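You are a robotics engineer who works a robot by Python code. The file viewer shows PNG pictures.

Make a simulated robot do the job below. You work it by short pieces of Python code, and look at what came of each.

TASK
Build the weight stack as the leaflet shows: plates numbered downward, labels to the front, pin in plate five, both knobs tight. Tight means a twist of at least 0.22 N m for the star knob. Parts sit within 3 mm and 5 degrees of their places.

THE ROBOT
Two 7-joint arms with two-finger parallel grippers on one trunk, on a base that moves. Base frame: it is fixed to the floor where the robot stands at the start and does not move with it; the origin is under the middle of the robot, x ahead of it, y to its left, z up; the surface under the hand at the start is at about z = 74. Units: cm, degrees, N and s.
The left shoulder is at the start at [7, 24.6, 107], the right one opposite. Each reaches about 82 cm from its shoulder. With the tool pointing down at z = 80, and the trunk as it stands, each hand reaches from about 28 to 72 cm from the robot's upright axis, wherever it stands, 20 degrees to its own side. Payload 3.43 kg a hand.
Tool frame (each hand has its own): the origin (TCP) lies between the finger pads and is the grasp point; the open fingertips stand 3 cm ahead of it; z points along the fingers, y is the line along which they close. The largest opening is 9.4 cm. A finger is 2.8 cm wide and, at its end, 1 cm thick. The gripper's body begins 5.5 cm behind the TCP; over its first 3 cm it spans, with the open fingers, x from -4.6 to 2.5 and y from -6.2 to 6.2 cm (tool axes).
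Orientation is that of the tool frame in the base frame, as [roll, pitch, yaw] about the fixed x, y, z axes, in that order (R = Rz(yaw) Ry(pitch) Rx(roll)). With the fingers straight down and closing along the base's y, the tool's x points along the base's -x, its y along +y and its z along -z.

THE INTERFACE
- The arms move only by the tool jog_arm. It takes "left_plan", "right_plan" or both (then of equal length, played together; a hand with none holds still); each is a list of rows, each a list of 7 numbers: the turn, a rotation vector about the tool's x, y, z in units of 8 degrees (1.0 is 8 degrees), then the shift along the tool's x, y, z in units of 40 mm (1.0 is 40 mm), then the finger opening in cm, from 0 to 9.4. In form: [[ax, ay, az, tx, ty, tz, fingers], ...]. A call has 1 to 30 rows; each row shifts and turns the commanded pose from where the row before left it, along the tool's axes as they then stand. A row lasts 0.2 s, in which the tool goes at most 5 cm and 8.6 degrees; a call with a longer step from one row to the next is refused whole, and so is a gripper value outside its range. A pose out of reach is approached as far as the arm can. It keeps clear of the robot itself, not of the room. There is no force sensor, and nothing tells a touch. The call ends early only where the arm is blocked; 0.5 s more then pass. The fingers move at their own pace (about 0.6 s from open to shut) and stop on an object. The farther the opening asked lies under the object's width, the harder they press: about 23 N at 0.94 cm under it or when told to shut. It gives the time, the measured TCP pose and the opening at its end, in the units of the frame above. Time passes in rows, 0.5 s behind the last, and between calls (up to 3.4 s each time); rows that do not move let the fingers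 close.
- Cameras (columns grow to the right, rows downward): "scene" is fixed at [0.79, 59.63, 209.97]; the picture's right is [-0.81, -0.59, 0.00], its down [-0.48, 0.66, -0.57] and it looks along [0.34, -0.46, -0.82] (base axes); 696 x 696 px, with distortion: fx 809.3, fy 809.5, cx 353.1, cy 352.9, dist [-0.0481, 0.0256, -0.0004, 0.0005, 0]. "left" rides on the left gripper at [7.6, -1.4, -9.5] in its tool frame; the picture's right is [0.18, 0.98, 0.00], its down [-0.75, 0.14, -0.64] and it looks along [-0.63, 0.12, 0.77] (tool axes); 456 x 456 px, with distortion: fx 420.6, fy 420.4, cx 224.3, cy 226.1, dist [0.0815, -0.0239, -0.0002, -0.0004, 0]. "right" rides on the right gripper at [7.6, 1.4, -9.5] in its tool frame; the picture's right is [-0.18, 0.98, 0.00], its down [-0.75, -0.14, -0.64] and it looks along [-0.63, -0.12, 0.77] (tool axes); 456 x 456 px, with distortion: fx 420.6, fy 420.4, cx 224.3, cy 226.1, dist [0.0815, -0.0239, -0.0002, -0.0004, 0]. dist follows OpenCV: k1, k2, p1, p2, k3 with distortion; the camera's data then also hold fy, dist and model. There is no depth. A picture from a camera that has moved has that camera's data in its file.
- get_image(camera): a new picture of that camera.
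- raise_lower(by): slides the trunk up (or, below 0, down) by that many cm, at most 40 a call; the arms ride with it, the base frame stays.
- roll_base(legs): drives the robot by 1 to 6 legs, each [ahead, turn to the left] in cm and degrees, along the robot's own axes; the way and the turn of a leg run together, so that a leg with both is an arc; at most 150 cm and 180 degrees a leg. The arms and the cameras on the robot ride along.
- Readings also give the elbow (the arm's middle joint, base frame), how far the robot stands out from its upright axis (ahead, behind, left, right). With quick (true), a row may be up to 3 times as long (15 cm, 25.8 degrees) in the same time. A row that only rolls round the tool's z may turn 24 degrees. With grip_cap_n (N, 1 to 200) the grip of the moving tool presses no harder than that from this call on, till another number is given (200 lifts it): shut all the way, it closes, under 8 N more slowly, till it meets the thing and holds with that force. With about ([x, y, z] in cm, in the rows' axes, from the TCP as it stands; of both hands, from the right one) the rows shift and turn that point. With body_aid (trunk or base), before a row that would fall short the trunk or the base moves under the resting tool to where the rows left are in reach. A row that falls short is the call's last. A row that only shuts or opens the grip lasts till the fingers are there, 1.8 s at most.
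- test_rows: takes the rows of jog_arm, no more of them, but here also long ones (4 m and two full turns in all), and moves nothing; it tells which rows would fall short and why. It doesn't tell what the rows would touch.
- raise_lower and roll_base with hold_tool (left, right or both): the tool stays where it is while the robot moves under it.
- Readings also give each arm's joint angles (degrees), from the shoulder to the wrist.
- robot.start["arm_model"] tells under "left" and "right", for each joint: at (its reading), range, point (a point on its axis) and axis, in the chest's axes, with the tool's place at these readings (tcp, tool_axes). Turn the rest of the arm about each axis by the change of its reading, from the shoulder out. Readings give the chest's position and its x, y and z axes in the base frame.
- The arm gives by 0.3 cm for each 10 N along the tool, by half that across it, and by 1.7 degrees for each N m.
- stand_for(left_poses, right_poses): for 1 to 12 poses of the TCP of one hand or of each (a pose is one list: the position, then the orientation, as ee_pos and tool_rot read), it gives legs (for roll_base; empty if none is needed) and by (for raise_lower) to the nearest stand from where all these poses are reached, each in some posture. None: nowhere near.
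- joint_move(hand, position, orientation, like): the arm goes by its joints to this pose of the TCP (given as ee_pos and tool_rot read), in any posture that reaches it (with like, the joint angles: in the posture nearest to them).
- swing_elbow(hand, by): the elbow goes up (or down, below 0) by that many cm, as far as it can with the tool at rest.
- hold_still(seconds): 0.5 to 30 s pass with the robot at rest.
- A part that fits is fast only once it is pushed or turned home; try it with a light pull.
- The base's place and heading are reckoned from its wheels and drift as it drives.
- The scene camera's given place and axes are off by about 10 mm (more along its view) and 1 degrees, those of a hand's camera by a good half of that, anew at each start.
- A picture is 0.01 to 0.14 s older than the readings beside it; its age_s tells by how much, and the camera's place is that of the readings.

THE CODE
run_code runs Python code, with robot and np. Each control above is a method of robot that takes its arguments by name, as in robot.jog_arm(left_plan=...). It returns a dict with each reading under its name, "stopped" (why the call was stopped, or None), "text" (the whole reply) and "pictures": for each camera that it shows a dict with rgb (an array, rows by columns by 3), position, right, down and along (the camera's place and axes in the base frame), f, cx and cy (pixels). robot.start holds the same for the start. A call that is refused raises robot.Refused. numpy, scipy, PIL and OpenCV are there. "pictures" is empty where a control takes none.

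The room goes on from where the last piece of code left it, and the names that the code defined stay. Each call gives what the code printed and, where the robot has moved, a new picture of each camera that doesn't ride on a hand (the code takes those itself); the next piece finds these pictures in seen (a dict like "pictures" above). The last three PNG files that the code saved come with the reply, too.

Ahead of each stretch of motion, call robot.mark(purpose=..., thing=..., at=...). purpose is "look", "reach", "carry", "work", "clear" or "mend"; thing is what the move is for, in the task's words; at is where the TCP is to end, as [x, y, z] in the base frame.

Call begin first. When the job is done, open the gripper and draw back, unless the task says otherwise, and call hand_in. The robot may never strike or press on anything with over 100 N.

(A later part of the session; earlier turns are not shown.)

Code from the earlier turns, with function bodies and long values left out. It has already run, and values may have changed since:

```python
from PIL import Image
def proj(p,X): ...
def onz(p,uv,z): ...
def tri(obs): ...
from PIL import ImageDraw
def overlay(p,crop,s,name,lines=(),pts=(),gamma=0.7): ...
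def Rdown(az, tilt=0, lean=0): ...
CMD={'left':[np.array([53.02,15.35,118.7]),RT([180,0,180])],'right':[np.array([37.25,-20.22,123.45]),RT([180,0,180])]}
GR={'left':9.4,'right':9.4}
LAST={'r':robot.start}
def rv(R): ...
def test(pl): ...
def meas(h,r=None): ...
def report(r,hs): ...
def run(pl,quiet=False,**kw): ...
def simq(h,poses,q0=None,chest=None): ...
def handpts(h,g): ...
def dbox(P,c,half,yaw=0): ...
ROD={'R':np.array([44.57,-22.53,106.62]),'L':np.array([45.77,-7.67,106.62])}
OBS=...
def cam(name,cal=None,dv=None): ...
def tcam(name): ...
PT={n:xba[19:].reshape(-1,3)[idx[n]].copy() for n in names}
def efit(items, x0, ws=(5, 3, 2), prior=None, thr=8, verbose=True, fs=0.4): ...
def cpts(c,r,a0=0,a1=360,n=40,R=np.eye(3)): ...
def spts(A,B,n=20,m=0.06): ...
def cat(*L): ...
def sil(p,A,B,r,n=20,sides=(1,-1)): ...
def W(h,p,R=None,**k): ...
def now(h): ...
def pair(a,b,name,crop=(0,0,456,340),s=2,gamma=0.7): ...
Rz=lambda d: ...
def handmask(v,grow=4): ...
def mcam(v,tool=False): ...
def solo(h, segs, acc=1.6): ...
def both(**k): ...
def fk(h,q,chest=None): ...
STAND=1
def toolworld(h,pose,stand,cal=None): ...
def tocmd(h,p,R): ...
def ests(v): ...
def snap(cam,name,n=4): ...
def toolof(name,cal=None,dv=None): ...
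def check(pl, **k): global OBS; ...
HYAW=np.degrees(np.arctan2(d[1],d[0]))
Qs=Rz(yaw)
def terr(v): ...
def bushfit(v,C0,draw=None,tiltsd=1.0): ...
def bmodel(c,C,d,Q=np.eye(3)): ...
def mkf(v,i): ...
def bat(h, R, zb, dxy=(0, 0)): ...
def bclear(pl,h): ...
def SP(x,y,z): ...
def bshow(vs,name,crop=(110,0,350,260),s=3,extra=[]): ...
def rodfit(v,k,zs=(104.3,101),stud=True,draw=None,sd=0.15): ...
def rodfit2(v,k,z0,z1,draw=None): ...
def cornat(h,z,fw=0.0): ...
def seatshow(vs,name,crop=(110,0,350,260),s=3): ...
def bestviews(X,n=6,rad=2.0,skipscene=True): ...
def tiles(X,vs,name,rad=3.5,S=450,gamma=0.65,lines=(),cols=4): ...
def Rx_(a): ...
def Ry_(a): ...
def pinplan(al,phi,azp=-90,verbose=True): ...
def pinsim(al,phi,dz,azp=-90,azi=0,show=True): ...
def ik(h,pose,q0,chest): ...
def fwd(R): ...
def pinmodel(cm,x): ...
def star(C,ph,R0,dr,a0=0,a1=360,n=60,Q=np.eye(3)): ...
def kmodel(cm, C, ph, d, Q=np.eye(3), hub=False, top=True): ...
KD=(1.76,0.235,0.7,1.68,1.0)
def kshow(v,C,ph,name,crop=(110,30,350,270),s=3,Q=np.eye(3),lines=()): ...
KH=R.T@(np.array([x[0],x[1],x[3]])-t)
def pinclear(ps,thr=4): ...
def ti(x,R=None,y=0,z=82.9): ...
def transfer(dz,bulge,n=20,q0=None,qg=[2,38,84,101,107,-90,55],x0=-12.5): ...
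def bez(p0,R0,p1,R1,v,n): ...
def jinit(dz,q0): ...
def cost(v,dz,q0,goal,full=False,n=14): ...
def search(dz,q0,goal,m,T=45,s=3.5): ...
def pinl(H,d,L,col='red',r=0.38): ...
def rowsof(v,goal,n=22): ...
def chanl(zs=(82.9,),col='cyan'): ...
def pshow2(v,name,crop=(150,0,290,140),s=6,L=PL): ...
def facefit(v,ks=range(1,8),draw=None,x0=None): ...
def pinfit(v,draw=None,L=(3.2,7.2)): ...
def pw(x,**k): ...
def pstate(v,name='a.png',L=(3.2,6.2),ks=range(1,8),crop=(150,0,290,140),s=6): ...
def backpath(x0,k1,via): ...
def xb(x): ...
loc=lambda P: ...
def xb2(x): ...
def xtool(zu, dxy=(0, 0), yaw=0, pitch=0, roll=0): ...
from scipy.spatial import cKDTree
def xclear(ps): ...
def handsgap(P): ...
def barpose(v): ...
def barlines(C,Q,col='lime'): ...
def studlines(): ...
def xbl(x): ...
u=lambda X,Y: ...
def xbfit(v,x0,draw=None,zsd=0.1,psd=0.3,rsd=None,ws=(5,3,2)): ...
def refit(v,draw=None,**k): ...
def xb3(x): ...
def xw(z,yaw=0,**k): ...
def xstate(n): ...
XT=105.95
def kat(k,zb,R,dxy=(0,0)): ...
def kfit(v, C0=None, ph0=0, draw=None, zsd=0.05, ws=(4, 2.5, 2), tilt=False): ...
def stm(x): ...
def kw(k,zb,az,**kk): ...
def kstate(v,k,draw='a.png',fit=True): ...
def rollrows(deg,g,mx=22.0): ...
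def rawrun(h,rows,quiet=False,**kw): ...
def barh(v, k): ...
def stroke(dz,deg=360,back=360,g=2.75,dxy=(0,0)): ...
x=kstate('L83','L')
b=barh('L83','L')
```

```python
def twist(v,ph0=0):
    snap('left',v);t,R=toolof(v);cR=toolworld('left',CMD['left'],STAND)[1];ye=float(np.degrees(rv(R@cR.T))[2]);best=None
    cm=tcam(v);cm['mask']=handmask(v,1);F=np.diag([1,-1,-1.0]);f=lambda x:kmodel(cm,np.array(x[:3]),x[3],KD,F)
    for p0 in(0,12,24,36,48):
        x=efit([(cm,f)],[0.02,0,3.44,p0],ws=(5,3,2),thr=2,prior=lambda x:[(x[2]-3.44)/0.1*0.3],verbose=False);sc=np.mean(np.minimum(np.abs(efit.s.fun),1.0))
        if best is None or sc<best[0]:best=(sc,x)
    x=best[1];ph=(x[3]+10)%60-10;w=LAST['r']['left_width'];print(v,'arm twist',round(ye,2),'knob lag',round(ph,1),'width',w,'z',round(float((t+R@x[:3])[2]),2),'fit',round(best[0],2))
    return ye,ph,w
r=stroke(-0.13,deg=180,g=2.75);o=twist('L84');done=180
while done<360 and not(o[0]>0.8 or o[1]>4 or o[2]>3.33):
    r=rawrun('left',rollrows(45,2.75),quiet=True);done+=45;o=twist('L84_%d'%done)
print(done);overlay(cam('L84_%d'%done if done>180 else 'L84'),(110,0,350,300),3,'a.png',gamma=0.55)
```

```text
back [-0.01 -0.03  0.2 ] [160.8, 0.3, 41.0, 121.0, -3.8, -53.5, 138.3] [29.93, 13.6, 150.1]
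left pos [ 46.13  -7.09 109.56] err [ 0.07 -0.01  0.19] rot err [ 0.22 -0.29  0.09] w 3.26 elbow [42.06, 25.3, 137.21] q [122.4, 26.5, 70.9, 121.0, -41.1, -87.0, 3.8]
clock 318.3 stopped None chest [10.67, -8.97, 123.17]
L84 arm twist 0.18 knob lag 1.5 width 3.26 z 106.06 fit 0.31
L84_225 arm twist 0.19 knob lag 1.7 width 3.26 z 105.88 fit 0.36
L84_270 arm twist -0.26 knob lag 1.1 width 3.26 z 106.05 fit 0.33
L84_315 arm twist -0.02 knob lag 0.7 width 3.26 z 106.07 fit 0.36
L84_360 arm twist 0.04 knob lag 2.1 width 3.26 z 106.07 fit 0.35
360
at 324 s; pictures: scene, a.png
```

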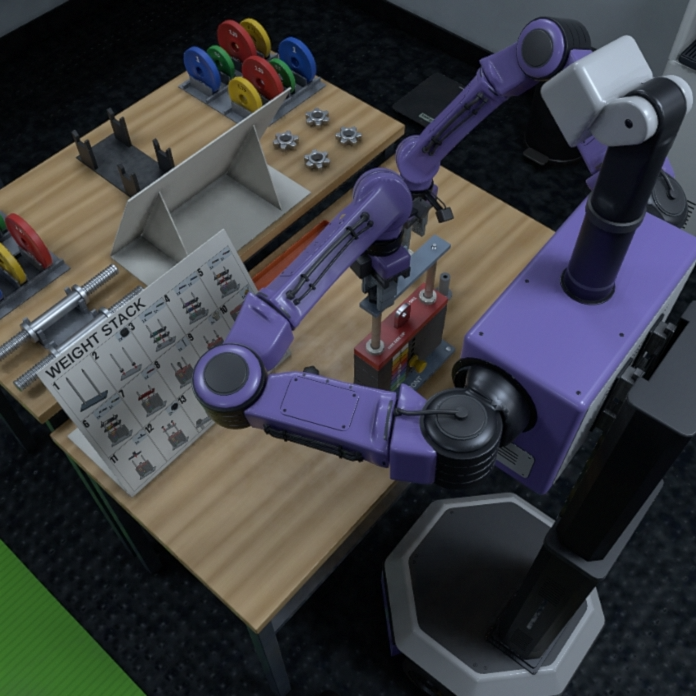

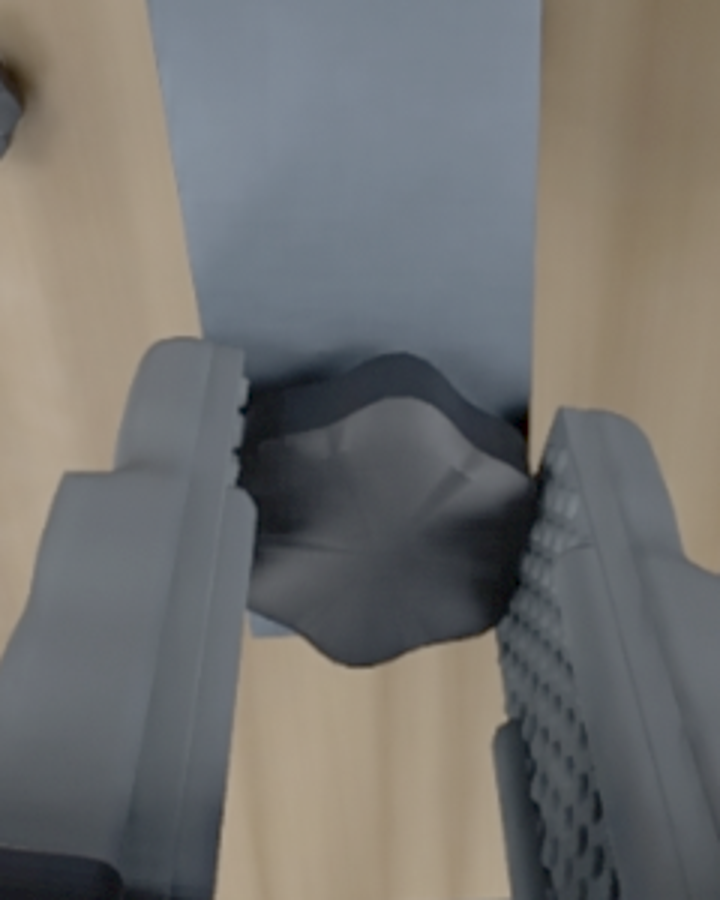

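```python
x=kfit('L84_360');b=barh('L84_360','L');print(b,'gap',b[0]-(x[2]-3.424))
r=stroke(-0.08,deg=45,g=2.75);done=45;o=twist('L85_45')
while done<360 and not(o[0]>0.7 or o[1]>4 or o[2]>3.33):
    r=rawrun('left',rollrows(45,2.75),quiet=True);done+=45;o=twist('L85_%d'%done)
print(done);overlay(cam('L85_%d'%done),(110,0,350,300),3,'a.png',gamma=0.55);report(r,['left'])
```

```text
efit [-0.038, -0.009, 3.436, 2.066] n [54] med 0.24
(0.055, -0.004, 39) gap 0.04348454772997174
back [ 0.17 -0.05 -0.  ] [162.4, -1.1, 40.1, 120.5, -0.1, -54.0, 135.6] [28.78, 12.64, 149.52]
left pos [ 46.26  -7.09 109.33] err [ 0.2  -0.01  0.04] rot err [-0.09 -0.04  0.49] w 3.18 elbow [32.9, 16.79, 148.06] q [154.5, 7.7, 45.7, 120.7, -15.0, -58.6, 105.4]
clock 330.0 stopped None chest [10.65, -8.84, 122.68]
L85_45 arm twist 0.57 knob lag 17.4 width 3.18 z 105.98 fit 0.41
45
left pos [ 46.26  -7.09 109.33] err [ 0.2  -0.01  0.04] rot err [-0.09 -0.04  0.49] w 3.18 elbow [32.9, 16.79, 148.06] q [154.5, 7.7, 45.7, 120.7, -15.0, -58.6, 105.4]
clock 330.0 stopped None chest [10.65, -8.84, 122.68]
at 330 s; pictures: scene, a.png
```

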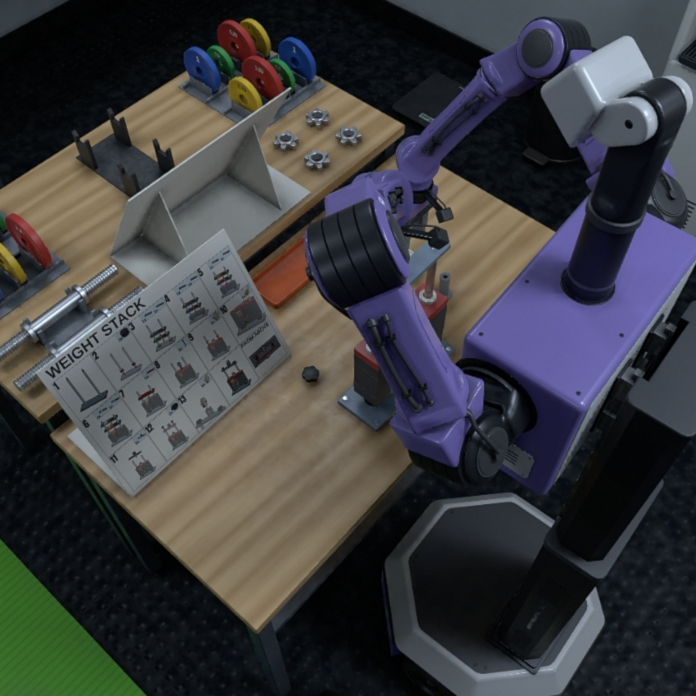

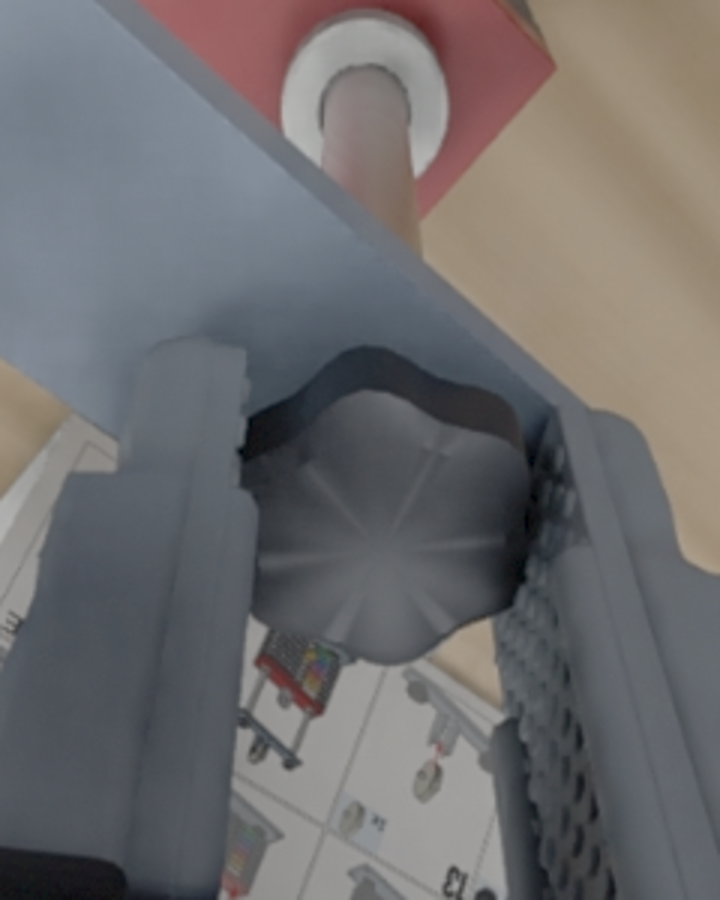

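```python
r=rawrun('left',[[0,0,0,0,0,0,2.3]]+[[0,0,4/8,0,0,0,2.3]]*3);o=twist('L86')
print([np.round(np.degrees(e),2) if False else np.round(e,2) for e in np.array(ests('L86'))[3:]])
```

```text
left pos [ 46.26  -7.1  109.33] err [ 0.2  -0.02  0.04] rot err [-0.   -0.    0.79] w 3.18 elbow [34.02, 18.02, 147.15] q [152.1, 10.1, 47.5, 120.8, -18.7, -60.5, 97.4]
clock 331.5 stopped None chest [10.75, -8.94, 122.77]
L86 arm twist 0.77 knob lag 17.3 width 3.18 z 106.05 fit 0.38
[array([-0.  , -0.  ,  0.79]), array([0.08, 0.05, 0.8 ]), array([-0.03, -0.04,  0.7 ])]
at 331 s; pictures: scene
```

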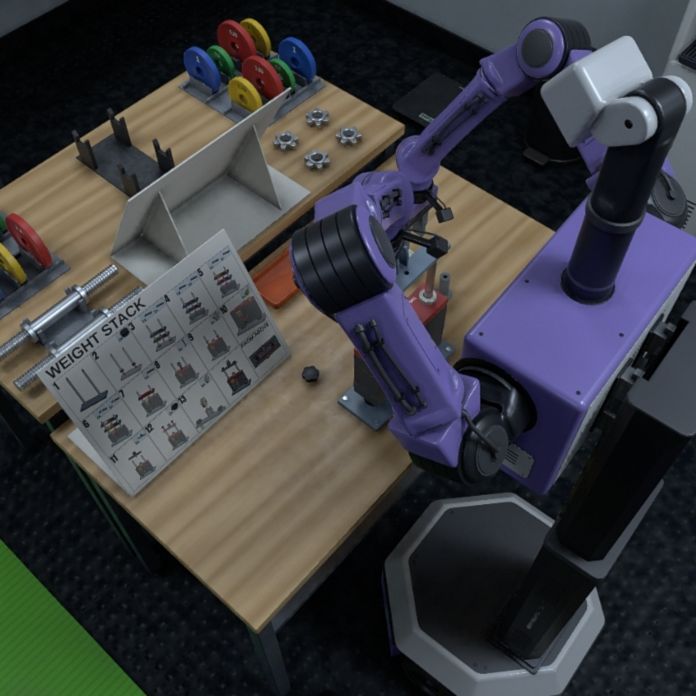

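```python
r=rawrun('left',[[0,0,4/8,0,0,0,2.3]]*2);o=twist('L87');print([np.round(e,2) for e in np.array(ests('L87'))[3:]])
```

```text
left pos [ 46.26  -7.11 109.33] err [ 0.2  -0.03  0.04] rot err [-0.1  -0.01  0.79] w 3.18 elbow [34.6, 18.91, 146.47] q [149.9, 11.9, 49.1, 120.8, -21.6, -62.0, 92.4]
clock 332.3 stopped None chest [10.6, -8.93, 122.74]
L87 arm twist 0.77 knob lag 17.6 width 3.18 z 106.0 fit 0.3
[array([-0.1 , -0.01,  0.79]), array([-0.04,  0.03,  0.82]), array([-0.16, -0.09,  0.68])]
at 332 s; pictures: scene
```

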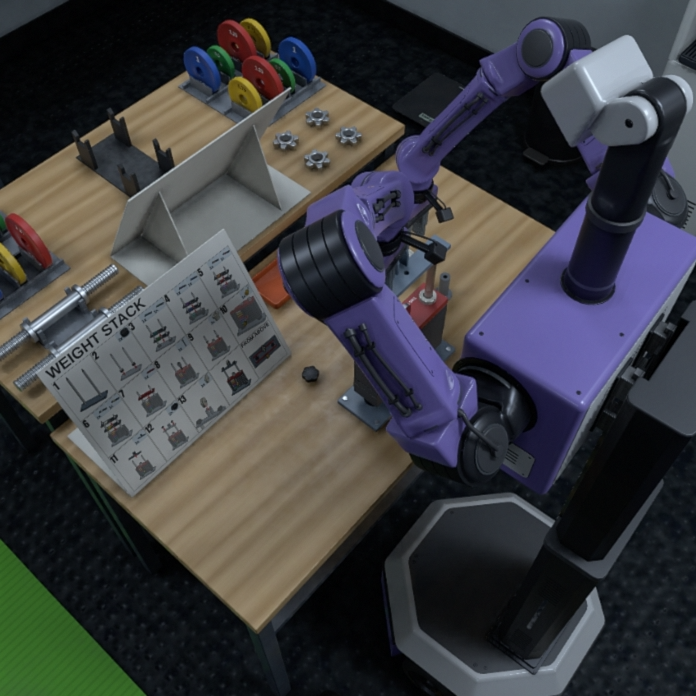

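```python
r=rawrun('left',[[0,0,5/8,0,0,0,2.3]]*3);o=twist('L88');print([np.round(e,2) for e in np.array(ests('L88'))[3:]])
```

```text
left pos [ 46.26  -7.13 109.32] err [ 0.2  -0.05  0.03] rot err [-0.21 -0.07  0.39] w 3.18 elbow [36.11, 20.33, 145.29] q [146.5, 14.7, 51.8, 120.9, -25.5, -65.0, 81.9]
clock 333.3 stopped None chest [10.83, -8.89, 122.81]
L88 arm twist 0.55 knob lag 17.7 width 3.18 z 106.01 fit 0.33
[array([-0.21, -0.07,  0.39]), array([-0.22, -0.01,  0.65]), array([-0.18, -0.07,  0.6 ])]
at 333 s; pictures: scene
```

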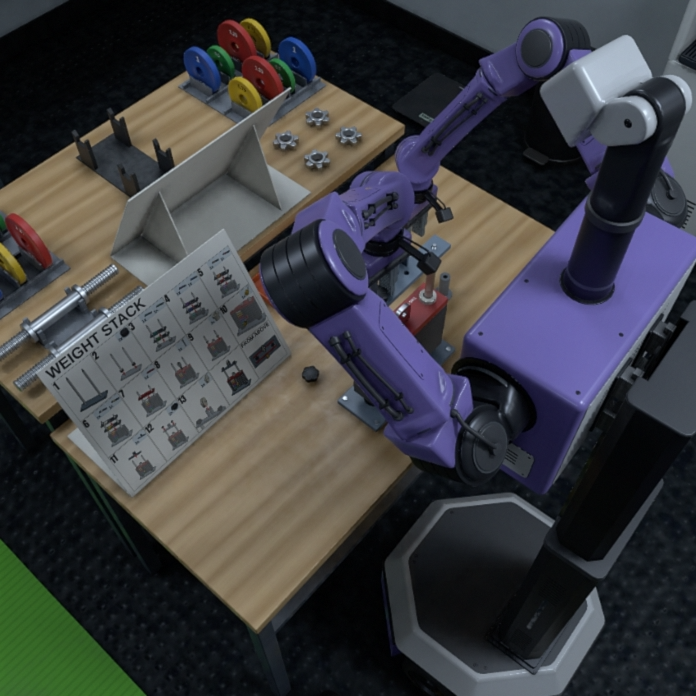

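```python
r=rawrun('left',[[0,0,0,0,0,0,2.75]]+[[0,0,a/8,0,0,0,2.75] for a in(5,10,5)]);o=twist('L89');print([np.round(e,2) for e in np.array(ests('L89'))[3:]])
pair(cam('L88'),cam('L89'),'a.png',(110,0,350,300),3,0.55)
```

```text
left pos [ 46.17  -6.99 109.44] err [0.11 0.09 0.15] rot err [ 0.11 -0.41  0.19] w 3.23 elbow [37.33, 21.59, 143.89] q [142.0, 18.0, 55.6, 121.1, -30.1, -69.3, 67.2]
clock 335.1 stopped None chest [10.64, -8.9, 122.76]
L89 arm twist 0.18 knob lag 36.9 width 3.23 z 106.05 fit 0.28
[array([ 0.11, -0.41,  0.19]), array([-0.09, -0.25,  0.2 ]), array([-0.08, -0.38,  0.13])]
at 335 s; pictures: scene, a.png
```

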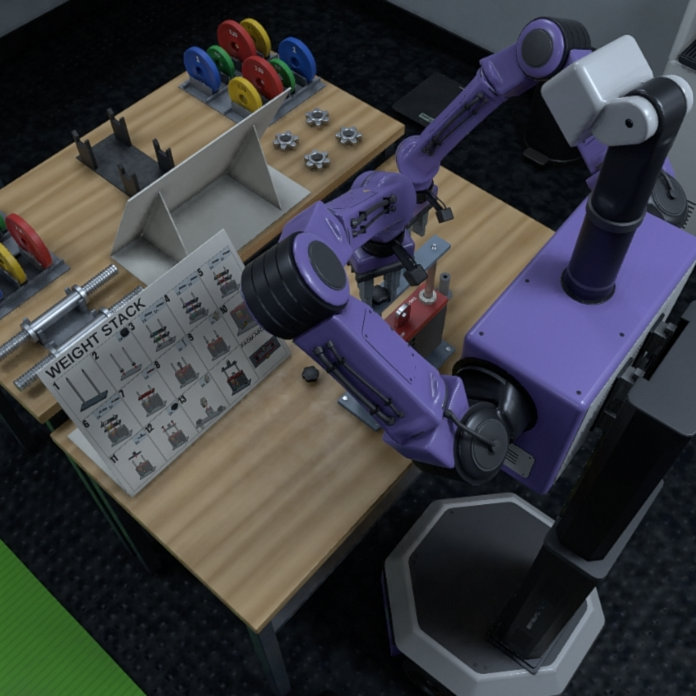

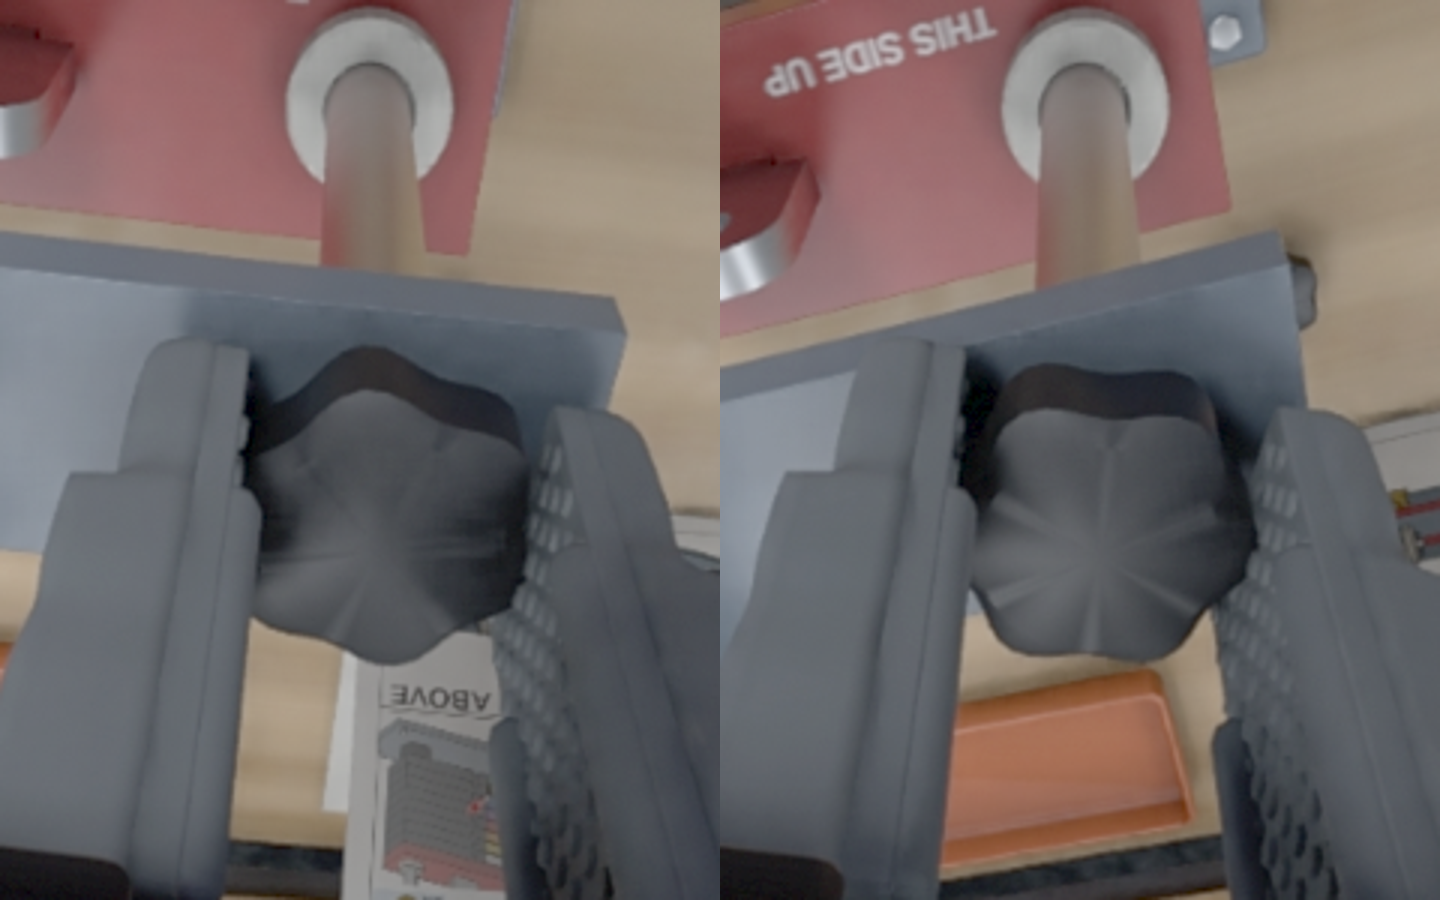

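```python
r=rawrun('left',[[0,0,0,0,0,0,2.2]]+[[0,0,5/8,0,0,0,2.2]]*3,quiet=True);o=twist('L90');lag0=36.9;n=0
while n<3 and not(o[0]>1.1 or abs(o[1]-lag0)>3):
    n+=1;r=rawrun('left',[[0,0,5/8,0,0,0,2.2]]*3,quiet=True);o=twist('L90_%d'%n)
report(r,['left'])
```

```text
L90 arm twist 0.29 knob lag 45.1 width 3.16 z 106.03 fit 0.34
left pos [ 46.19  -6.92 109.47] err [0.13 0.16 0.18] rot err [ 0.14 -0.14  0.19] w 3.16 elbow [38.23, 22.37, 142.98] q [139.1, 19.6, 57.9, 121.0, -32.0, -72.2, 55.2]
clock 337.5 stopped None chest [10.61, -8.8, 122.72]
at 337 s; pictures: scene
```

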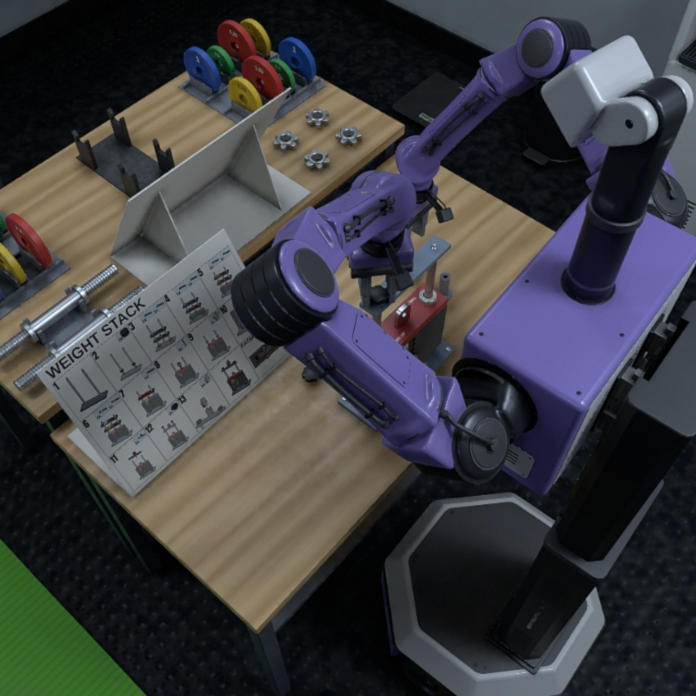

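```python
r=rawrun('left',[[0,0,a/8,0,0,0,2.2] for a in(6,8,6)]);o=twist('L91');print('knob advanced',round(20-((o[1]-45.1)%60),1))
```

```text
left pos [ 46.14  -6.87 109.43] err [0.08 0.21 0.14] rot err [0.09 0.04 1.19] w 3.17 elbow [39.49, 23.46, 141.06] q [134.7, 21.9, 61.5, 120.6, -34.4, -76.5, 40.2]
clock 338.5 stopped None chest [10.56, -8.83, 122.68]
L91 arm twist 1.3 knob lag 47.5 width 3.17 z 106.09 fit 0.33
knob advanced 17.6
at 338 s; pictures: scene
```

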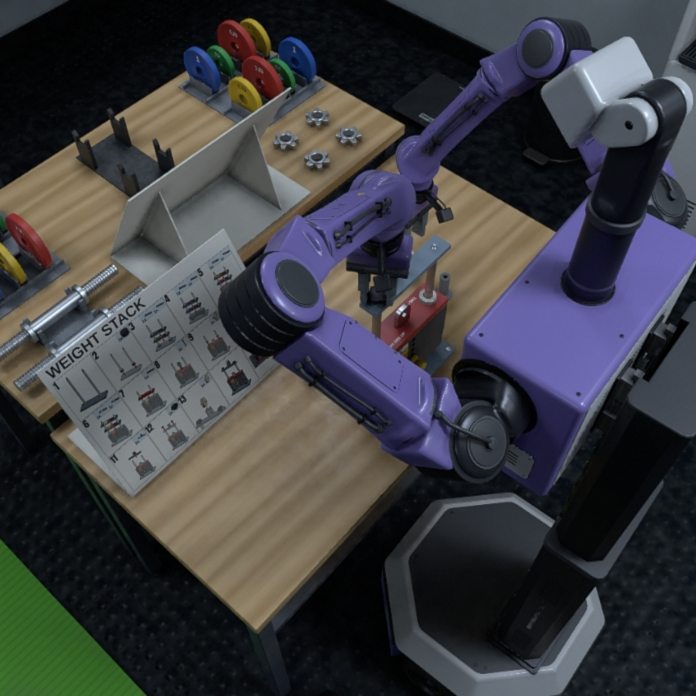

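```python
def pulm(cm,C,Q,d,axle=True):
    # Q: columns x (across), y (axle), z (up); d: R, half thickness, chamfer, axle r, axle half length
    R_,h,ch,ra,la=d;ay=Q[:,1];B=np.c_[Q[:,2],Q[:,0],ay];w=B.T@(cm['position']-C);a=np.degrees(np.arctan2(w[1],w[0]));o=[]
    for s in(1,-1):
        if s*w[2]>h+0.3: o.append(cpts(C+s*h*ay,R_-ch,a+95,a+265,24,B) if abs(w[2])>6 else cpts(C+s*h*ay,R_-ch,a-75,a+75,20,B))
        else: o.append(cpts(C+s*(h-ch*0.5)*ay,R_-ch*0.5,a-70,a+70,24,B))
    return cat(*o)
cm=cam('R76');u=lambda X,Y:((X+0.5)/3-0.5+60,(Y+0.5)/3-0.5)
print('axle ends',onz(cm,u(380,329),78.65),onz(cm,u(615,291),78.65))
c17=cam('R17');c12=cam('R12');c51=cam('L51')
def tileuv(v,X,rad,S=450):
    cm=cam(v);uv=proj(cm,np.array(X,float));r_=int(rad*cm['f']/((np.array(X)-cm['position'])@cm['along']));return lambda a,b:(int(uv[0])-r_+(a+0.5)*2*r_/S-0.5,int(uv[1])-r_+(b+0.5)*2*r_/S-0.5)
X0=[58.8,-38.4,78.3]
print('right end',tri([(cm,u(612,289)),(c17,tileuv('R17',X0,4.5)(641-450,587-450)),(c12,tileuv('R12',X0,4.5)(634-450,126))]))
print('left end',tri([(cm,u(381,327)),(c51,tileuv('L51',X0,4.5)(1651-1350,608-450))]))
def pl_lines(C,Q,R_=2.7,h=0.8,la=2.05):
    B=np.c_[Q[:,2],Q[:,0],Q[:,1]];return [(cpts(C+s*h*Q[:,1],R_,0,366,61,B)[0],'red') for s in(1,-1)]+[(cpts(C+s*la*Q[:,1],0.36,0,380,19,B)[0],'lime') for s in(1,-1)]
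tiles([58.8,-38.5,78.6],['R76','R17','L51','R54'],'a.png',4,S=480,lines=pl_lines(np.array([58.8,-38.5,78.65]),Rz(HYAW)))
```

```text
axle ends [ 58.66 -40.23  78.65] [ 59.   -36.72  78.65]
right end (array([ 60.87, -37.41,  73.77]), [0.57, 0.77, 1.03])
left end (array([ 60.29, -40.84,  75.58]), [0.36, 0.36])
at 338 s; pictures: a.png
```

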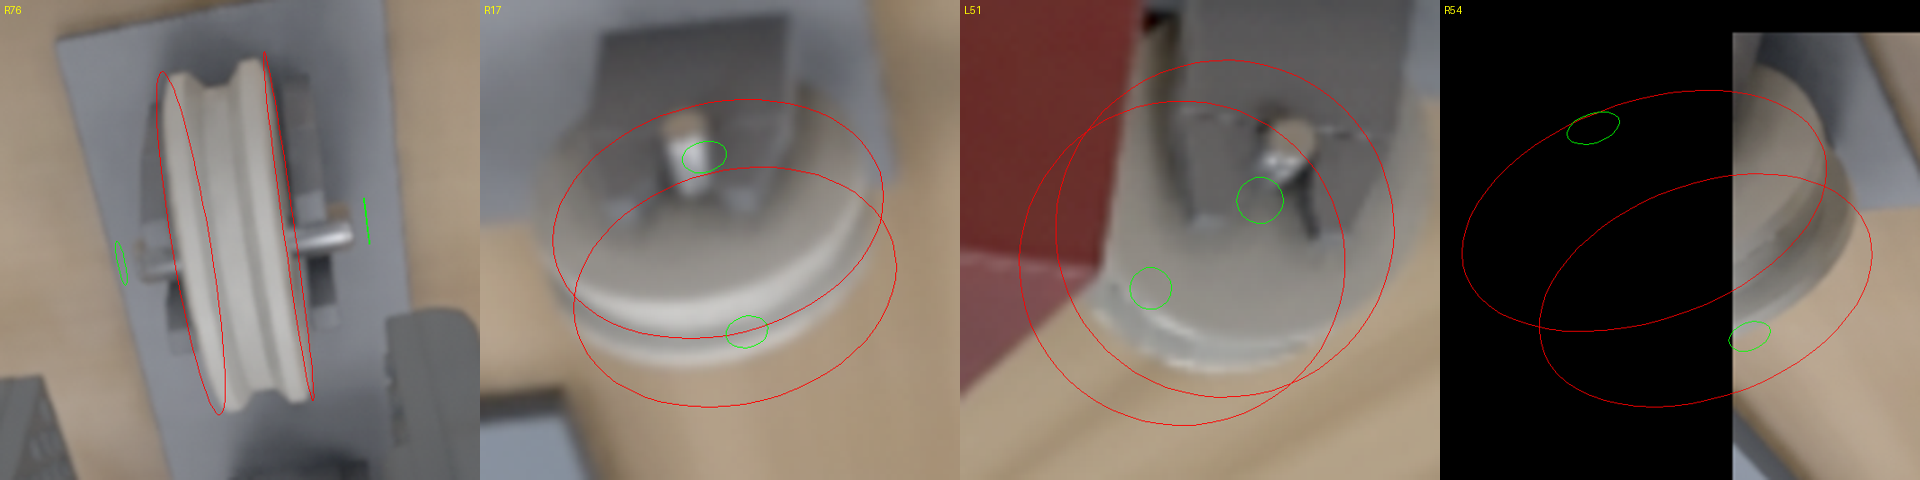

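```python
a1=tri([(cm,u(381,327)),(c17,tileuv('R17',X0,4.5)(641-450,587-450)),(c12,tileuv('R12',X0,4.5)(634-450,126))]);a2=tri([(cm,u(613,289)),(c51,tileuv('L51',X0,4.5)(1651-1350,608-450))]);print(a1,a2)
Cp=(a1[0]+a2[0])/2;print(Cp,np.linalg.norm(a1[0]-a2[0]))
def pmod(cm,C,Q,R_,h,lo,hi,faces=(1,-1),n=20):
    B=np.c_[Q[:,2],Q[:,0],Q[:,1]];return cat(*[cpts(C+s*h*Q[:,1],R_,lo,hi,n,B) for s in faces])
m76=mcam('R76');m17=mcam('R17');m51=mcam('L51')
f76=lambda x:cat(pmod(m76,np.array(x[:3]),Rz(x[3]),x[4]-0.12,x[5],-85,30,(1,-1),24),sil(m76,np.array(x[:3])+Rz(x[3])@[0,1.45,0],np.array(x[:3])+Rz(x[3])@[0,1.75,0],0.35,4),
   pmod(m76,np.array(x[:3]),Rz(x[3]),x[4],x[5]-0.22,-100,-99,(1,-1),1))
f17=lambda x:pmod(m17,np.array(x[:3]),Rz(x[3]),x[4],x[5]-0.15,-60,60,(1,),20)
f51=lambda x:pmod(m51,np.array(x[:3]),Rz(x[3]),x[4],x[5]-0.15,-30,40,(-1,),14)
x=efit([(m76,f76),(m17,f17),(m51,f51)],[*Cp,HYAW,2.7,0.75],ws=(4,3,2),thr=2,prior=lambda x:(np.array(x[:3])-Cp)/0.06);PUX=x
tiles(x[:3],['R76','R17','L51','R54'],'a.png',4,S=480,lines=pl_lines(np.array(x[:3]),Rz(x[3]),x[4],x[5],1.8))
```

```text
(array([ 59.02, -40.4 ,  77.68]), [0.02, 0.03, 0.04]) (array([ 59.42, -36.77,  77.49]), [0.04, 0.04])
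[ 59.22 -38.58  77.59] 3.6537255065584886
efit [59.133, -38.619, 77.586, -5.94, 2.87, 0.76] n [52, 18, 14] med 0.4
at 338 s; pictures: a.png
```

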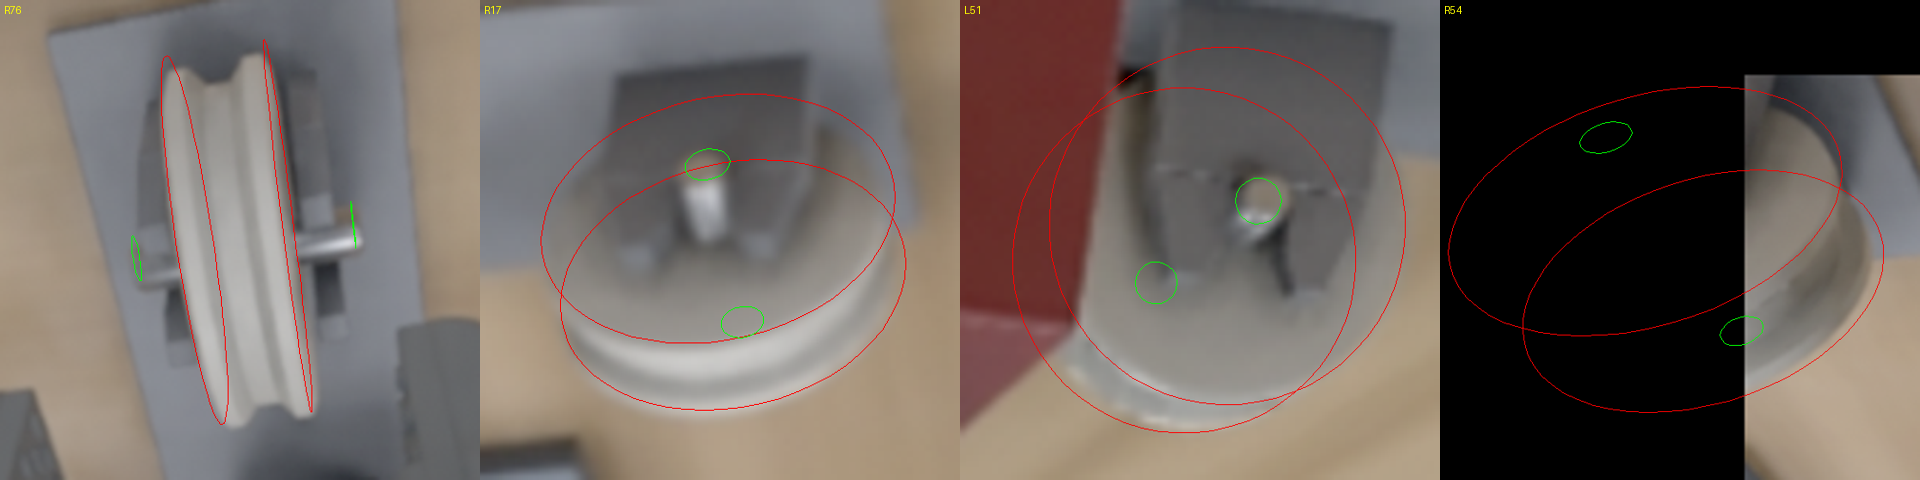

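```python
OBS['knobL']=lambda P:dbox(P,np.array([*ROD['L'][:2],XT+0.85]),np.array([1.6,1.6,0.85]),0)
PUC=np.array([59.2,-38.6,77.57]);PUY=-5.6;RPu=Rdown(180+PUY,0);tpu=PUC+[0,0,1.35+0.22+3]
RK2=Rdown(108.7,0);tk2=PT['knob2']+[0,0,3.4]
pl_,Rl=now('left');print(np.degrees(np.arctan2(Rl[1,0],Rl[0,0])))
psl=solo('left',[(3.4,4.8),[W('left',pl_+[0,0,3.2],Rl,v=2,b=1.5),W('left',[57.5,-3,pl_[2]+2],RK2,b=6),W('left',tk2+[-0.1,0.03,5],RK2,b=2),W('left',tk2+[-0.1,0.03,-0.12],RK2,v=1.6,g=4.7)]],acc=1.3)
psr=solo('right',[[W('right',tpu+[-0.12,0.2,1.8],RPu,g=3.2,v=1.2,b=0.6),W('right',tpu+[-0.12,0.2,-0.1],RPu,g=3.0,v=0.7)]],acc=0.8)
psr=[(*CMD['right'],GR['right'])]*(len(psl)-len(psr))+psr;P=dict(left=psl,right=psr);check(P,thr=3,skip=('knobs','pulley','holder'));handsgap(P);test(P)
```

```text
115.00000000000013
left 18 rows; near: {('finger', 'rodL'): (0.85, 0), ('finger', 'xbar'): (0.34, 1), ('finger', 'knobL'): (-0.26, 0), ('finger', 'table'): (0.23, 17), ('finger', 'leaflet'): (1.55, 17)}
  q end [ 85.76  10.52  48.34  77.16 -69.08 -55.74  11.56] elbow [ 47.03  17.8  118.6 ] max ik err 0.01
right 18 rows; near: {}
  q end [110.26  22.27  15.23  90.76 -41.78 -33.58  42.81] elbow [ 42.86 -44.72 129.39] max ik err 0.02
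hands gap 23.6 13
18 rows: every row is in reach
at 338 s; pictures: scene
```

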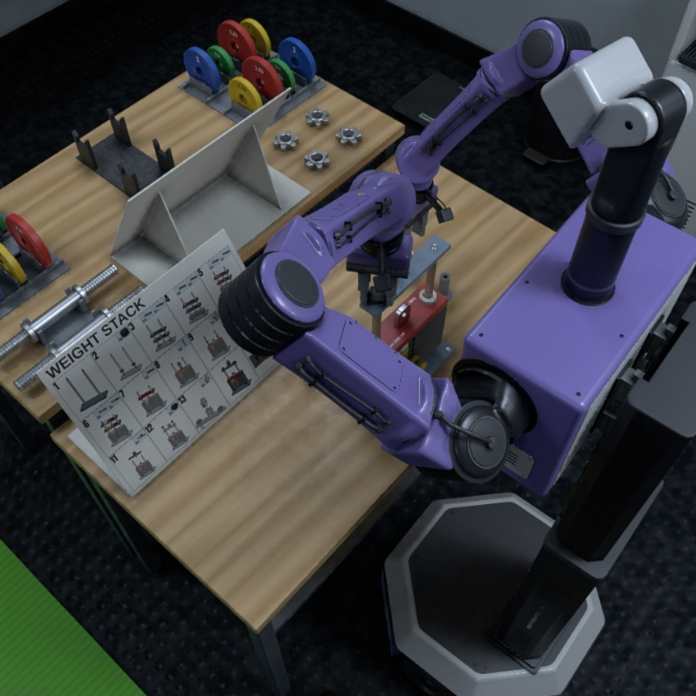

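```python
robot.mark(purpose='clear',thing='star knob',at=[round(float(v),1) for v in P['left'][4][0]])
r=run({'left':P['left'][:2]},quiet=True);twist('L92')
robot.mark(purpose='reach',thing='star knob',at=[round(float(v),1) for v in P['left'][-1][0]])
r=run({h:ps[2:] for h,ps in P.items()})
snap('left','L93');snap('right','R93');snap('scene','S93')
cm=mcam('L93');cm['mask']=handmask('L93',1)
x=efit([(cm,lambda x:kmodel(cm,np.array([x[0],x[1],x[3]]),x[2],KD))],[*PT['knob2'][:2],-11.3,74.05],ws=(6,3,2),thr=3,prior=lambda x:[(x[3]-74.05)/0.1])
t,R=toolof('L93');k2=R.T@(np.array([x[0],x[1],x[3]])-t);print('knob in tool',k2,terr('L93'));kshow('L93',np.array([x[0],x[1],x[3]]),x[2],'a.png')
overlay(cam('R93'),(100,0,340,300),3,'b.png',lines=pl_lines(PUC,Rz(PUY),2.8,0.78,1.82));t,R=toolof('R93');print('pulley in tool',R.T@(PUC-t),terr('R93'))
```

```text
L92 arm twist 0.26 knob lag 48.2 width 5.06 z 106.14 fit 0.28
left pos [59.4  -3.87 77.31] err [ 0.14  0.29 -0.02] rot err [ 0.25 -0.12  0.19] w 4.78 elbow [47.38, 17.72, 119.44] q [87.5, 9.9, 46.3, 77.9, -67.6, -54.3, 11.2]
right pos [ 59.77 -38.29  82.  ] err [ 0.18 -0.24 -0.05] rot err [0.   0.   0.39] w 3.09 elbow [42.89, -44.49, 129.45] q [110.6, 21.9, 14.7, 90.7, -40.6, -33.4, 41.5]
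clock 343.3 stopped None chest [10.76, -8.84, 122.64]
efit [59.114, -4.404, -11.068, 74.034] n [64] med 0.15
knob in tool [-0.08 -0.11  3.42] [0.19 0.21 0.12]
pulley in tool [ 0.08 -0.02  4.49] [ 0.2  -0.19  0.02]
at 343 s; pictures: scene, a.png, b.png
```

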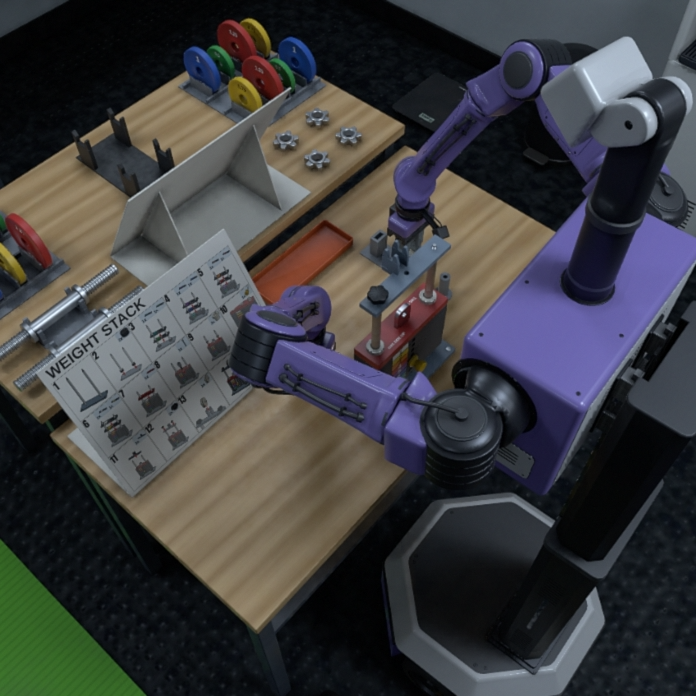

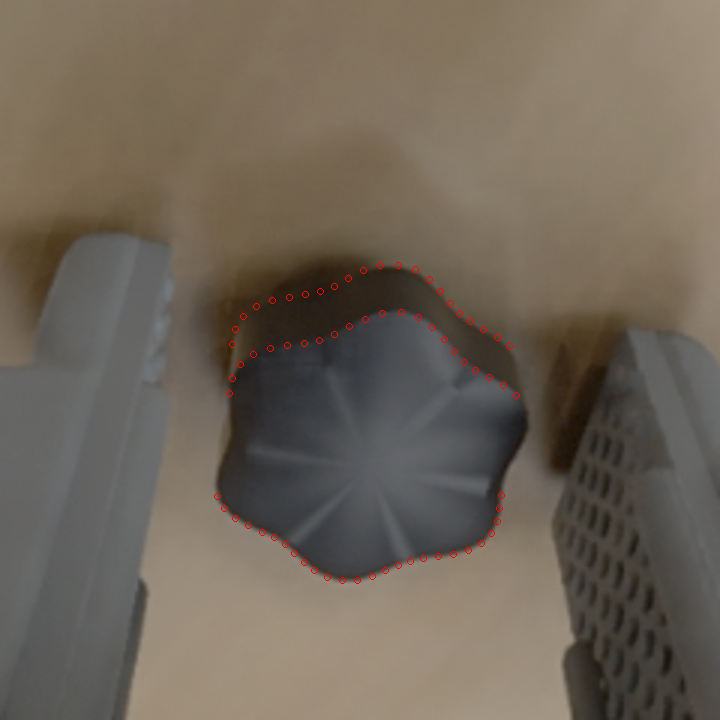

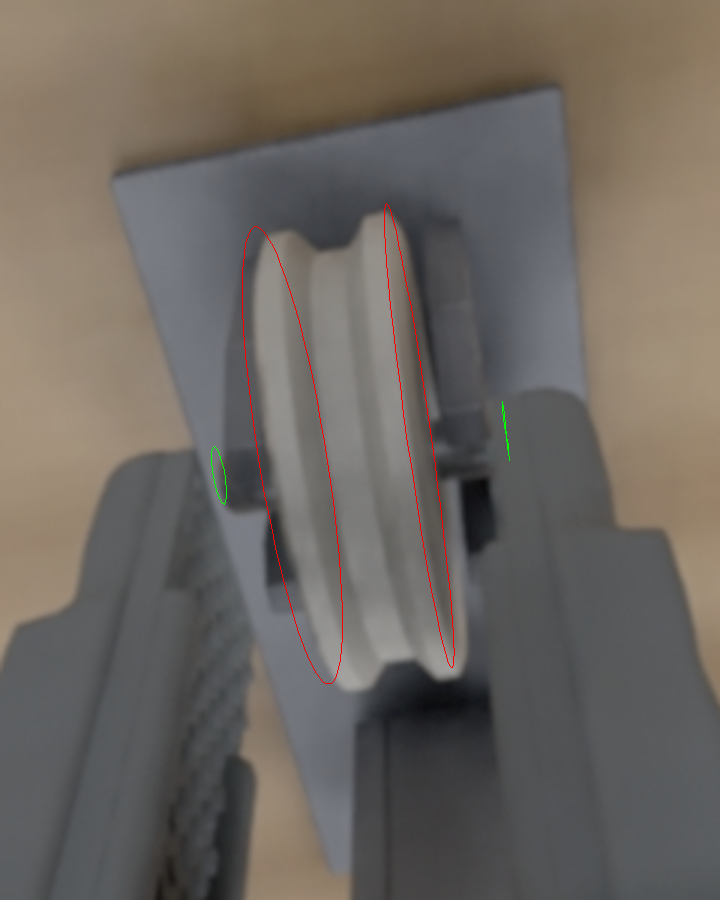

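```python
pr,_=now('right');pl_,_=now('left')
a=W('right',pr+RPu@[0.06,0.09,0],RPu);b=W('left',pl_+RK2@[-0.08,-0.1,0],RK2)
P={'right':[(a['p'],a['R'],g) for g in(2.3,1.8,1.3,0.5,0.5)],'left':[(b['p'],b['R'],g) for g in(4.0,3.4,2.9,2.3,2.3)]}
r=run(P);snap('right','R94');snap('left','L94')
cm=mcam('L94');cm['mask']=handmask('L94',1)
x=efit([(cm,lambda x:kmodel(cm,np.array([x[0],x[1],x[3]]),x[2],KD))],[59.11,-4.4,-11.3,74.05],ws=(5,3,2),thr=3,prior=lambda x:[(x[3]-74.05)/0.05])
t,R=toolof('L94');KH2=R.T@(np.array([x[0],x[1],x[3]])-t);print('knob in tool',KH2,terr('L94'));KH=np.array([KH2[0],KH2[1],KH2[2]]);print(kfit('L94',draw='a.png'))
overlay(cam('R94'),(100,0,340,300),3,'b.png',lines=pl_lines(PUC,Rz(PUY),2.8,0.78,1.82));t,R=toolof('R94');print('pulley in tool',R.T@(PUC-t),terr('R94'))
```

```text
right pos [ 59.65 -38.05  82.05] err [ 0.11 -0.1   0.  ] rot err [0.   0.   0.39] w 1.49 elbow [43.09, -44.63, 129.59] q [110.6, 21.6, 14.6, 90.9, -40.7, -33.2, 41.7]
left pos [59.27 -4.04 77.57] err [0.08 0.23 0.24] rot err [ 0.16 -0.16  0.19] w 3.24 elbow [47.09, 17.59, 119.28] q [87.5, 9.7, 46.2, 78.1, -67.7, -54.2, 11.5]
clock 344.6 stopped None chest [10.76, -8.83, 122.64]
efit [58.998, -4.454, -10.841, 74.132] n [45] med 0.21
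knob in tool [-0.04 -0.01  3.4 ] [0.07 0.2  0.2 ]
efit [-0.04, -0.008, 3.399, 0.252] n [48] med 0.22
[-0.04 -0.01  3.4   0.25]
pulley in tool [-0.05 -0.14  4.45] [ 0.13 -0.15 -0.02]
at 345 s; pictures: scene, a.png, b.png
```

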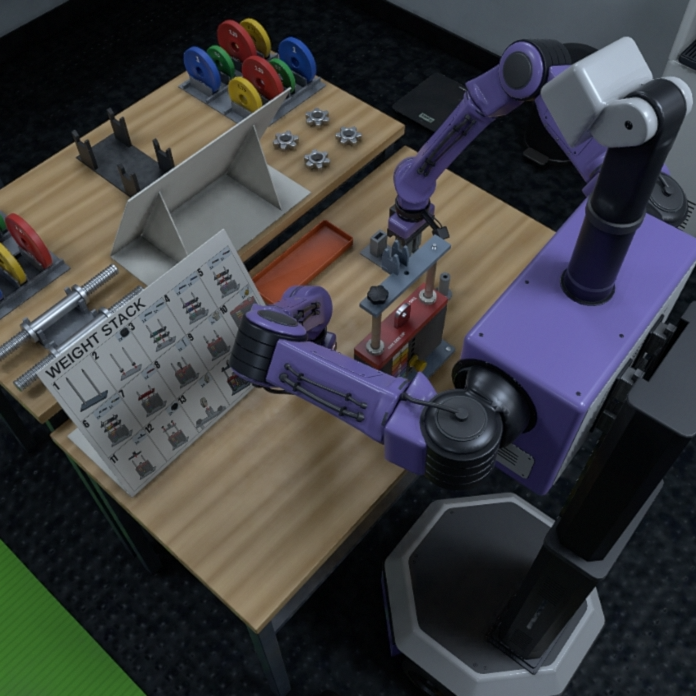

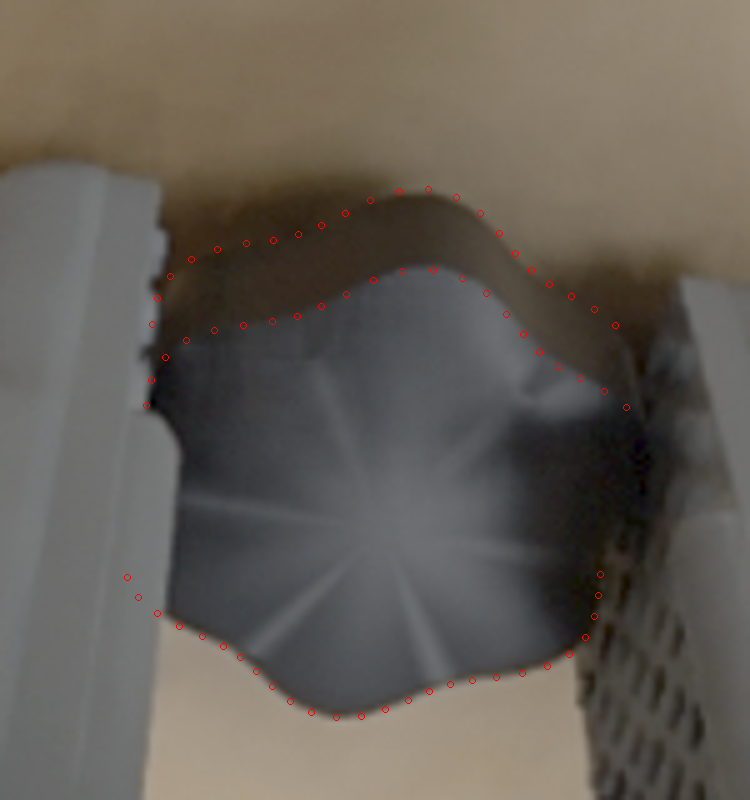

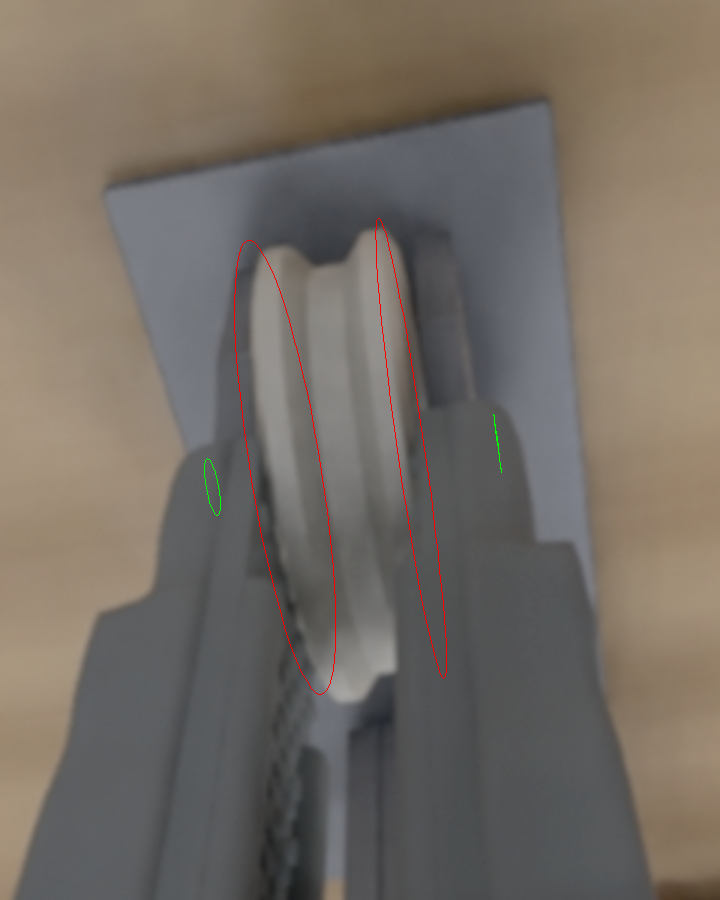

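```python
PH=np.array([-0.12,0,4.45]);AZ0=238;RK=Rdown(AZ0,0)
pl_,Rl=now('left');pr,Rr=now('right')
psl=solo('left',[[W('left',pl_+[0,0,5],Rl,v=3,b=3),W('left',[56,-9,112],Rdown(170,0),b=8),W('left',[47.5,-21,116],Rdown(222,0),b=3),W('left',kat('R',109.5,RK),RK,v=2.5)]],acc=1.3)
psr=solo('right',[[W('right',pr+[0,0,2],Rr,v=0.7,b=0.5),W('right',pr+[0,0,7],Rr,v=1.5)]],acc=0.6)
P=both(left=psl,right=psr);check(P,thr=3.5,skip=('knobs','pulley','holder'));handsgap(P);test(P)
q=simq('left',P['left'])[-1][0];ps=[(*tocmd('left',kat('R',106.3,RK),Rdown(AZ0-a,0)),5) for a in range(0,361,15)];check({'left':ps},thr=4,q0=q)
qr=simq('right',P['right'])[-1][0];pts=fk('right',qr)[2];A=np.concatenate([pts[i]+np.linspace(0,1,15)[:,None]*(pts[i+1]-pts[i]) for i in range(6)])
print('to right arm axis',min(cKDTree(A).query(np.concatenate(list(handpts('left',5).values()))[::3]@R.T+p)[0].min() for p,R,g in ps))
```

```text
left 20 rows; near: {('finger', 'table'): (0.87, 0), ('finger', 'leaflet'): (2.84, 0), ('cam', 'xbar'): (2.0, 6), ('cam', 'knobL'): (2.22, 6), ('finger', 'fork'): (0.88, 13), ('finger', 'rodR'): (3.21, 19)}
  q end [155.4  -16.39  54.33  94.14   6.45 -69.5  141.18] elbow [ 31.02   4.71 146.57] max ik err 0.01
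right 20 rows; near: {}
  q end [122.91  23.94  13.61  98.94 -37.83 -39.12  43.27] elbow [ 40.65 -45.5  134.77] max ik err 0.02
hands gap 14.1 17
20 rows: every row is in reach
left 25 rows; near: {('finger', 'rodR'): (1.75, 6), ('finger', 'xbar'): (0.74, 0), ('finger', 'fork'): (1.88, 6)}
  q end [  77.36   -4.79  109.09   95.58  -44.41 -143.95 -146.73] elbow [ 46.47   9.51 117.34] max ik err 0.0
to right arm axis 10.75568647466012
at 345 s; pictures: scene
```

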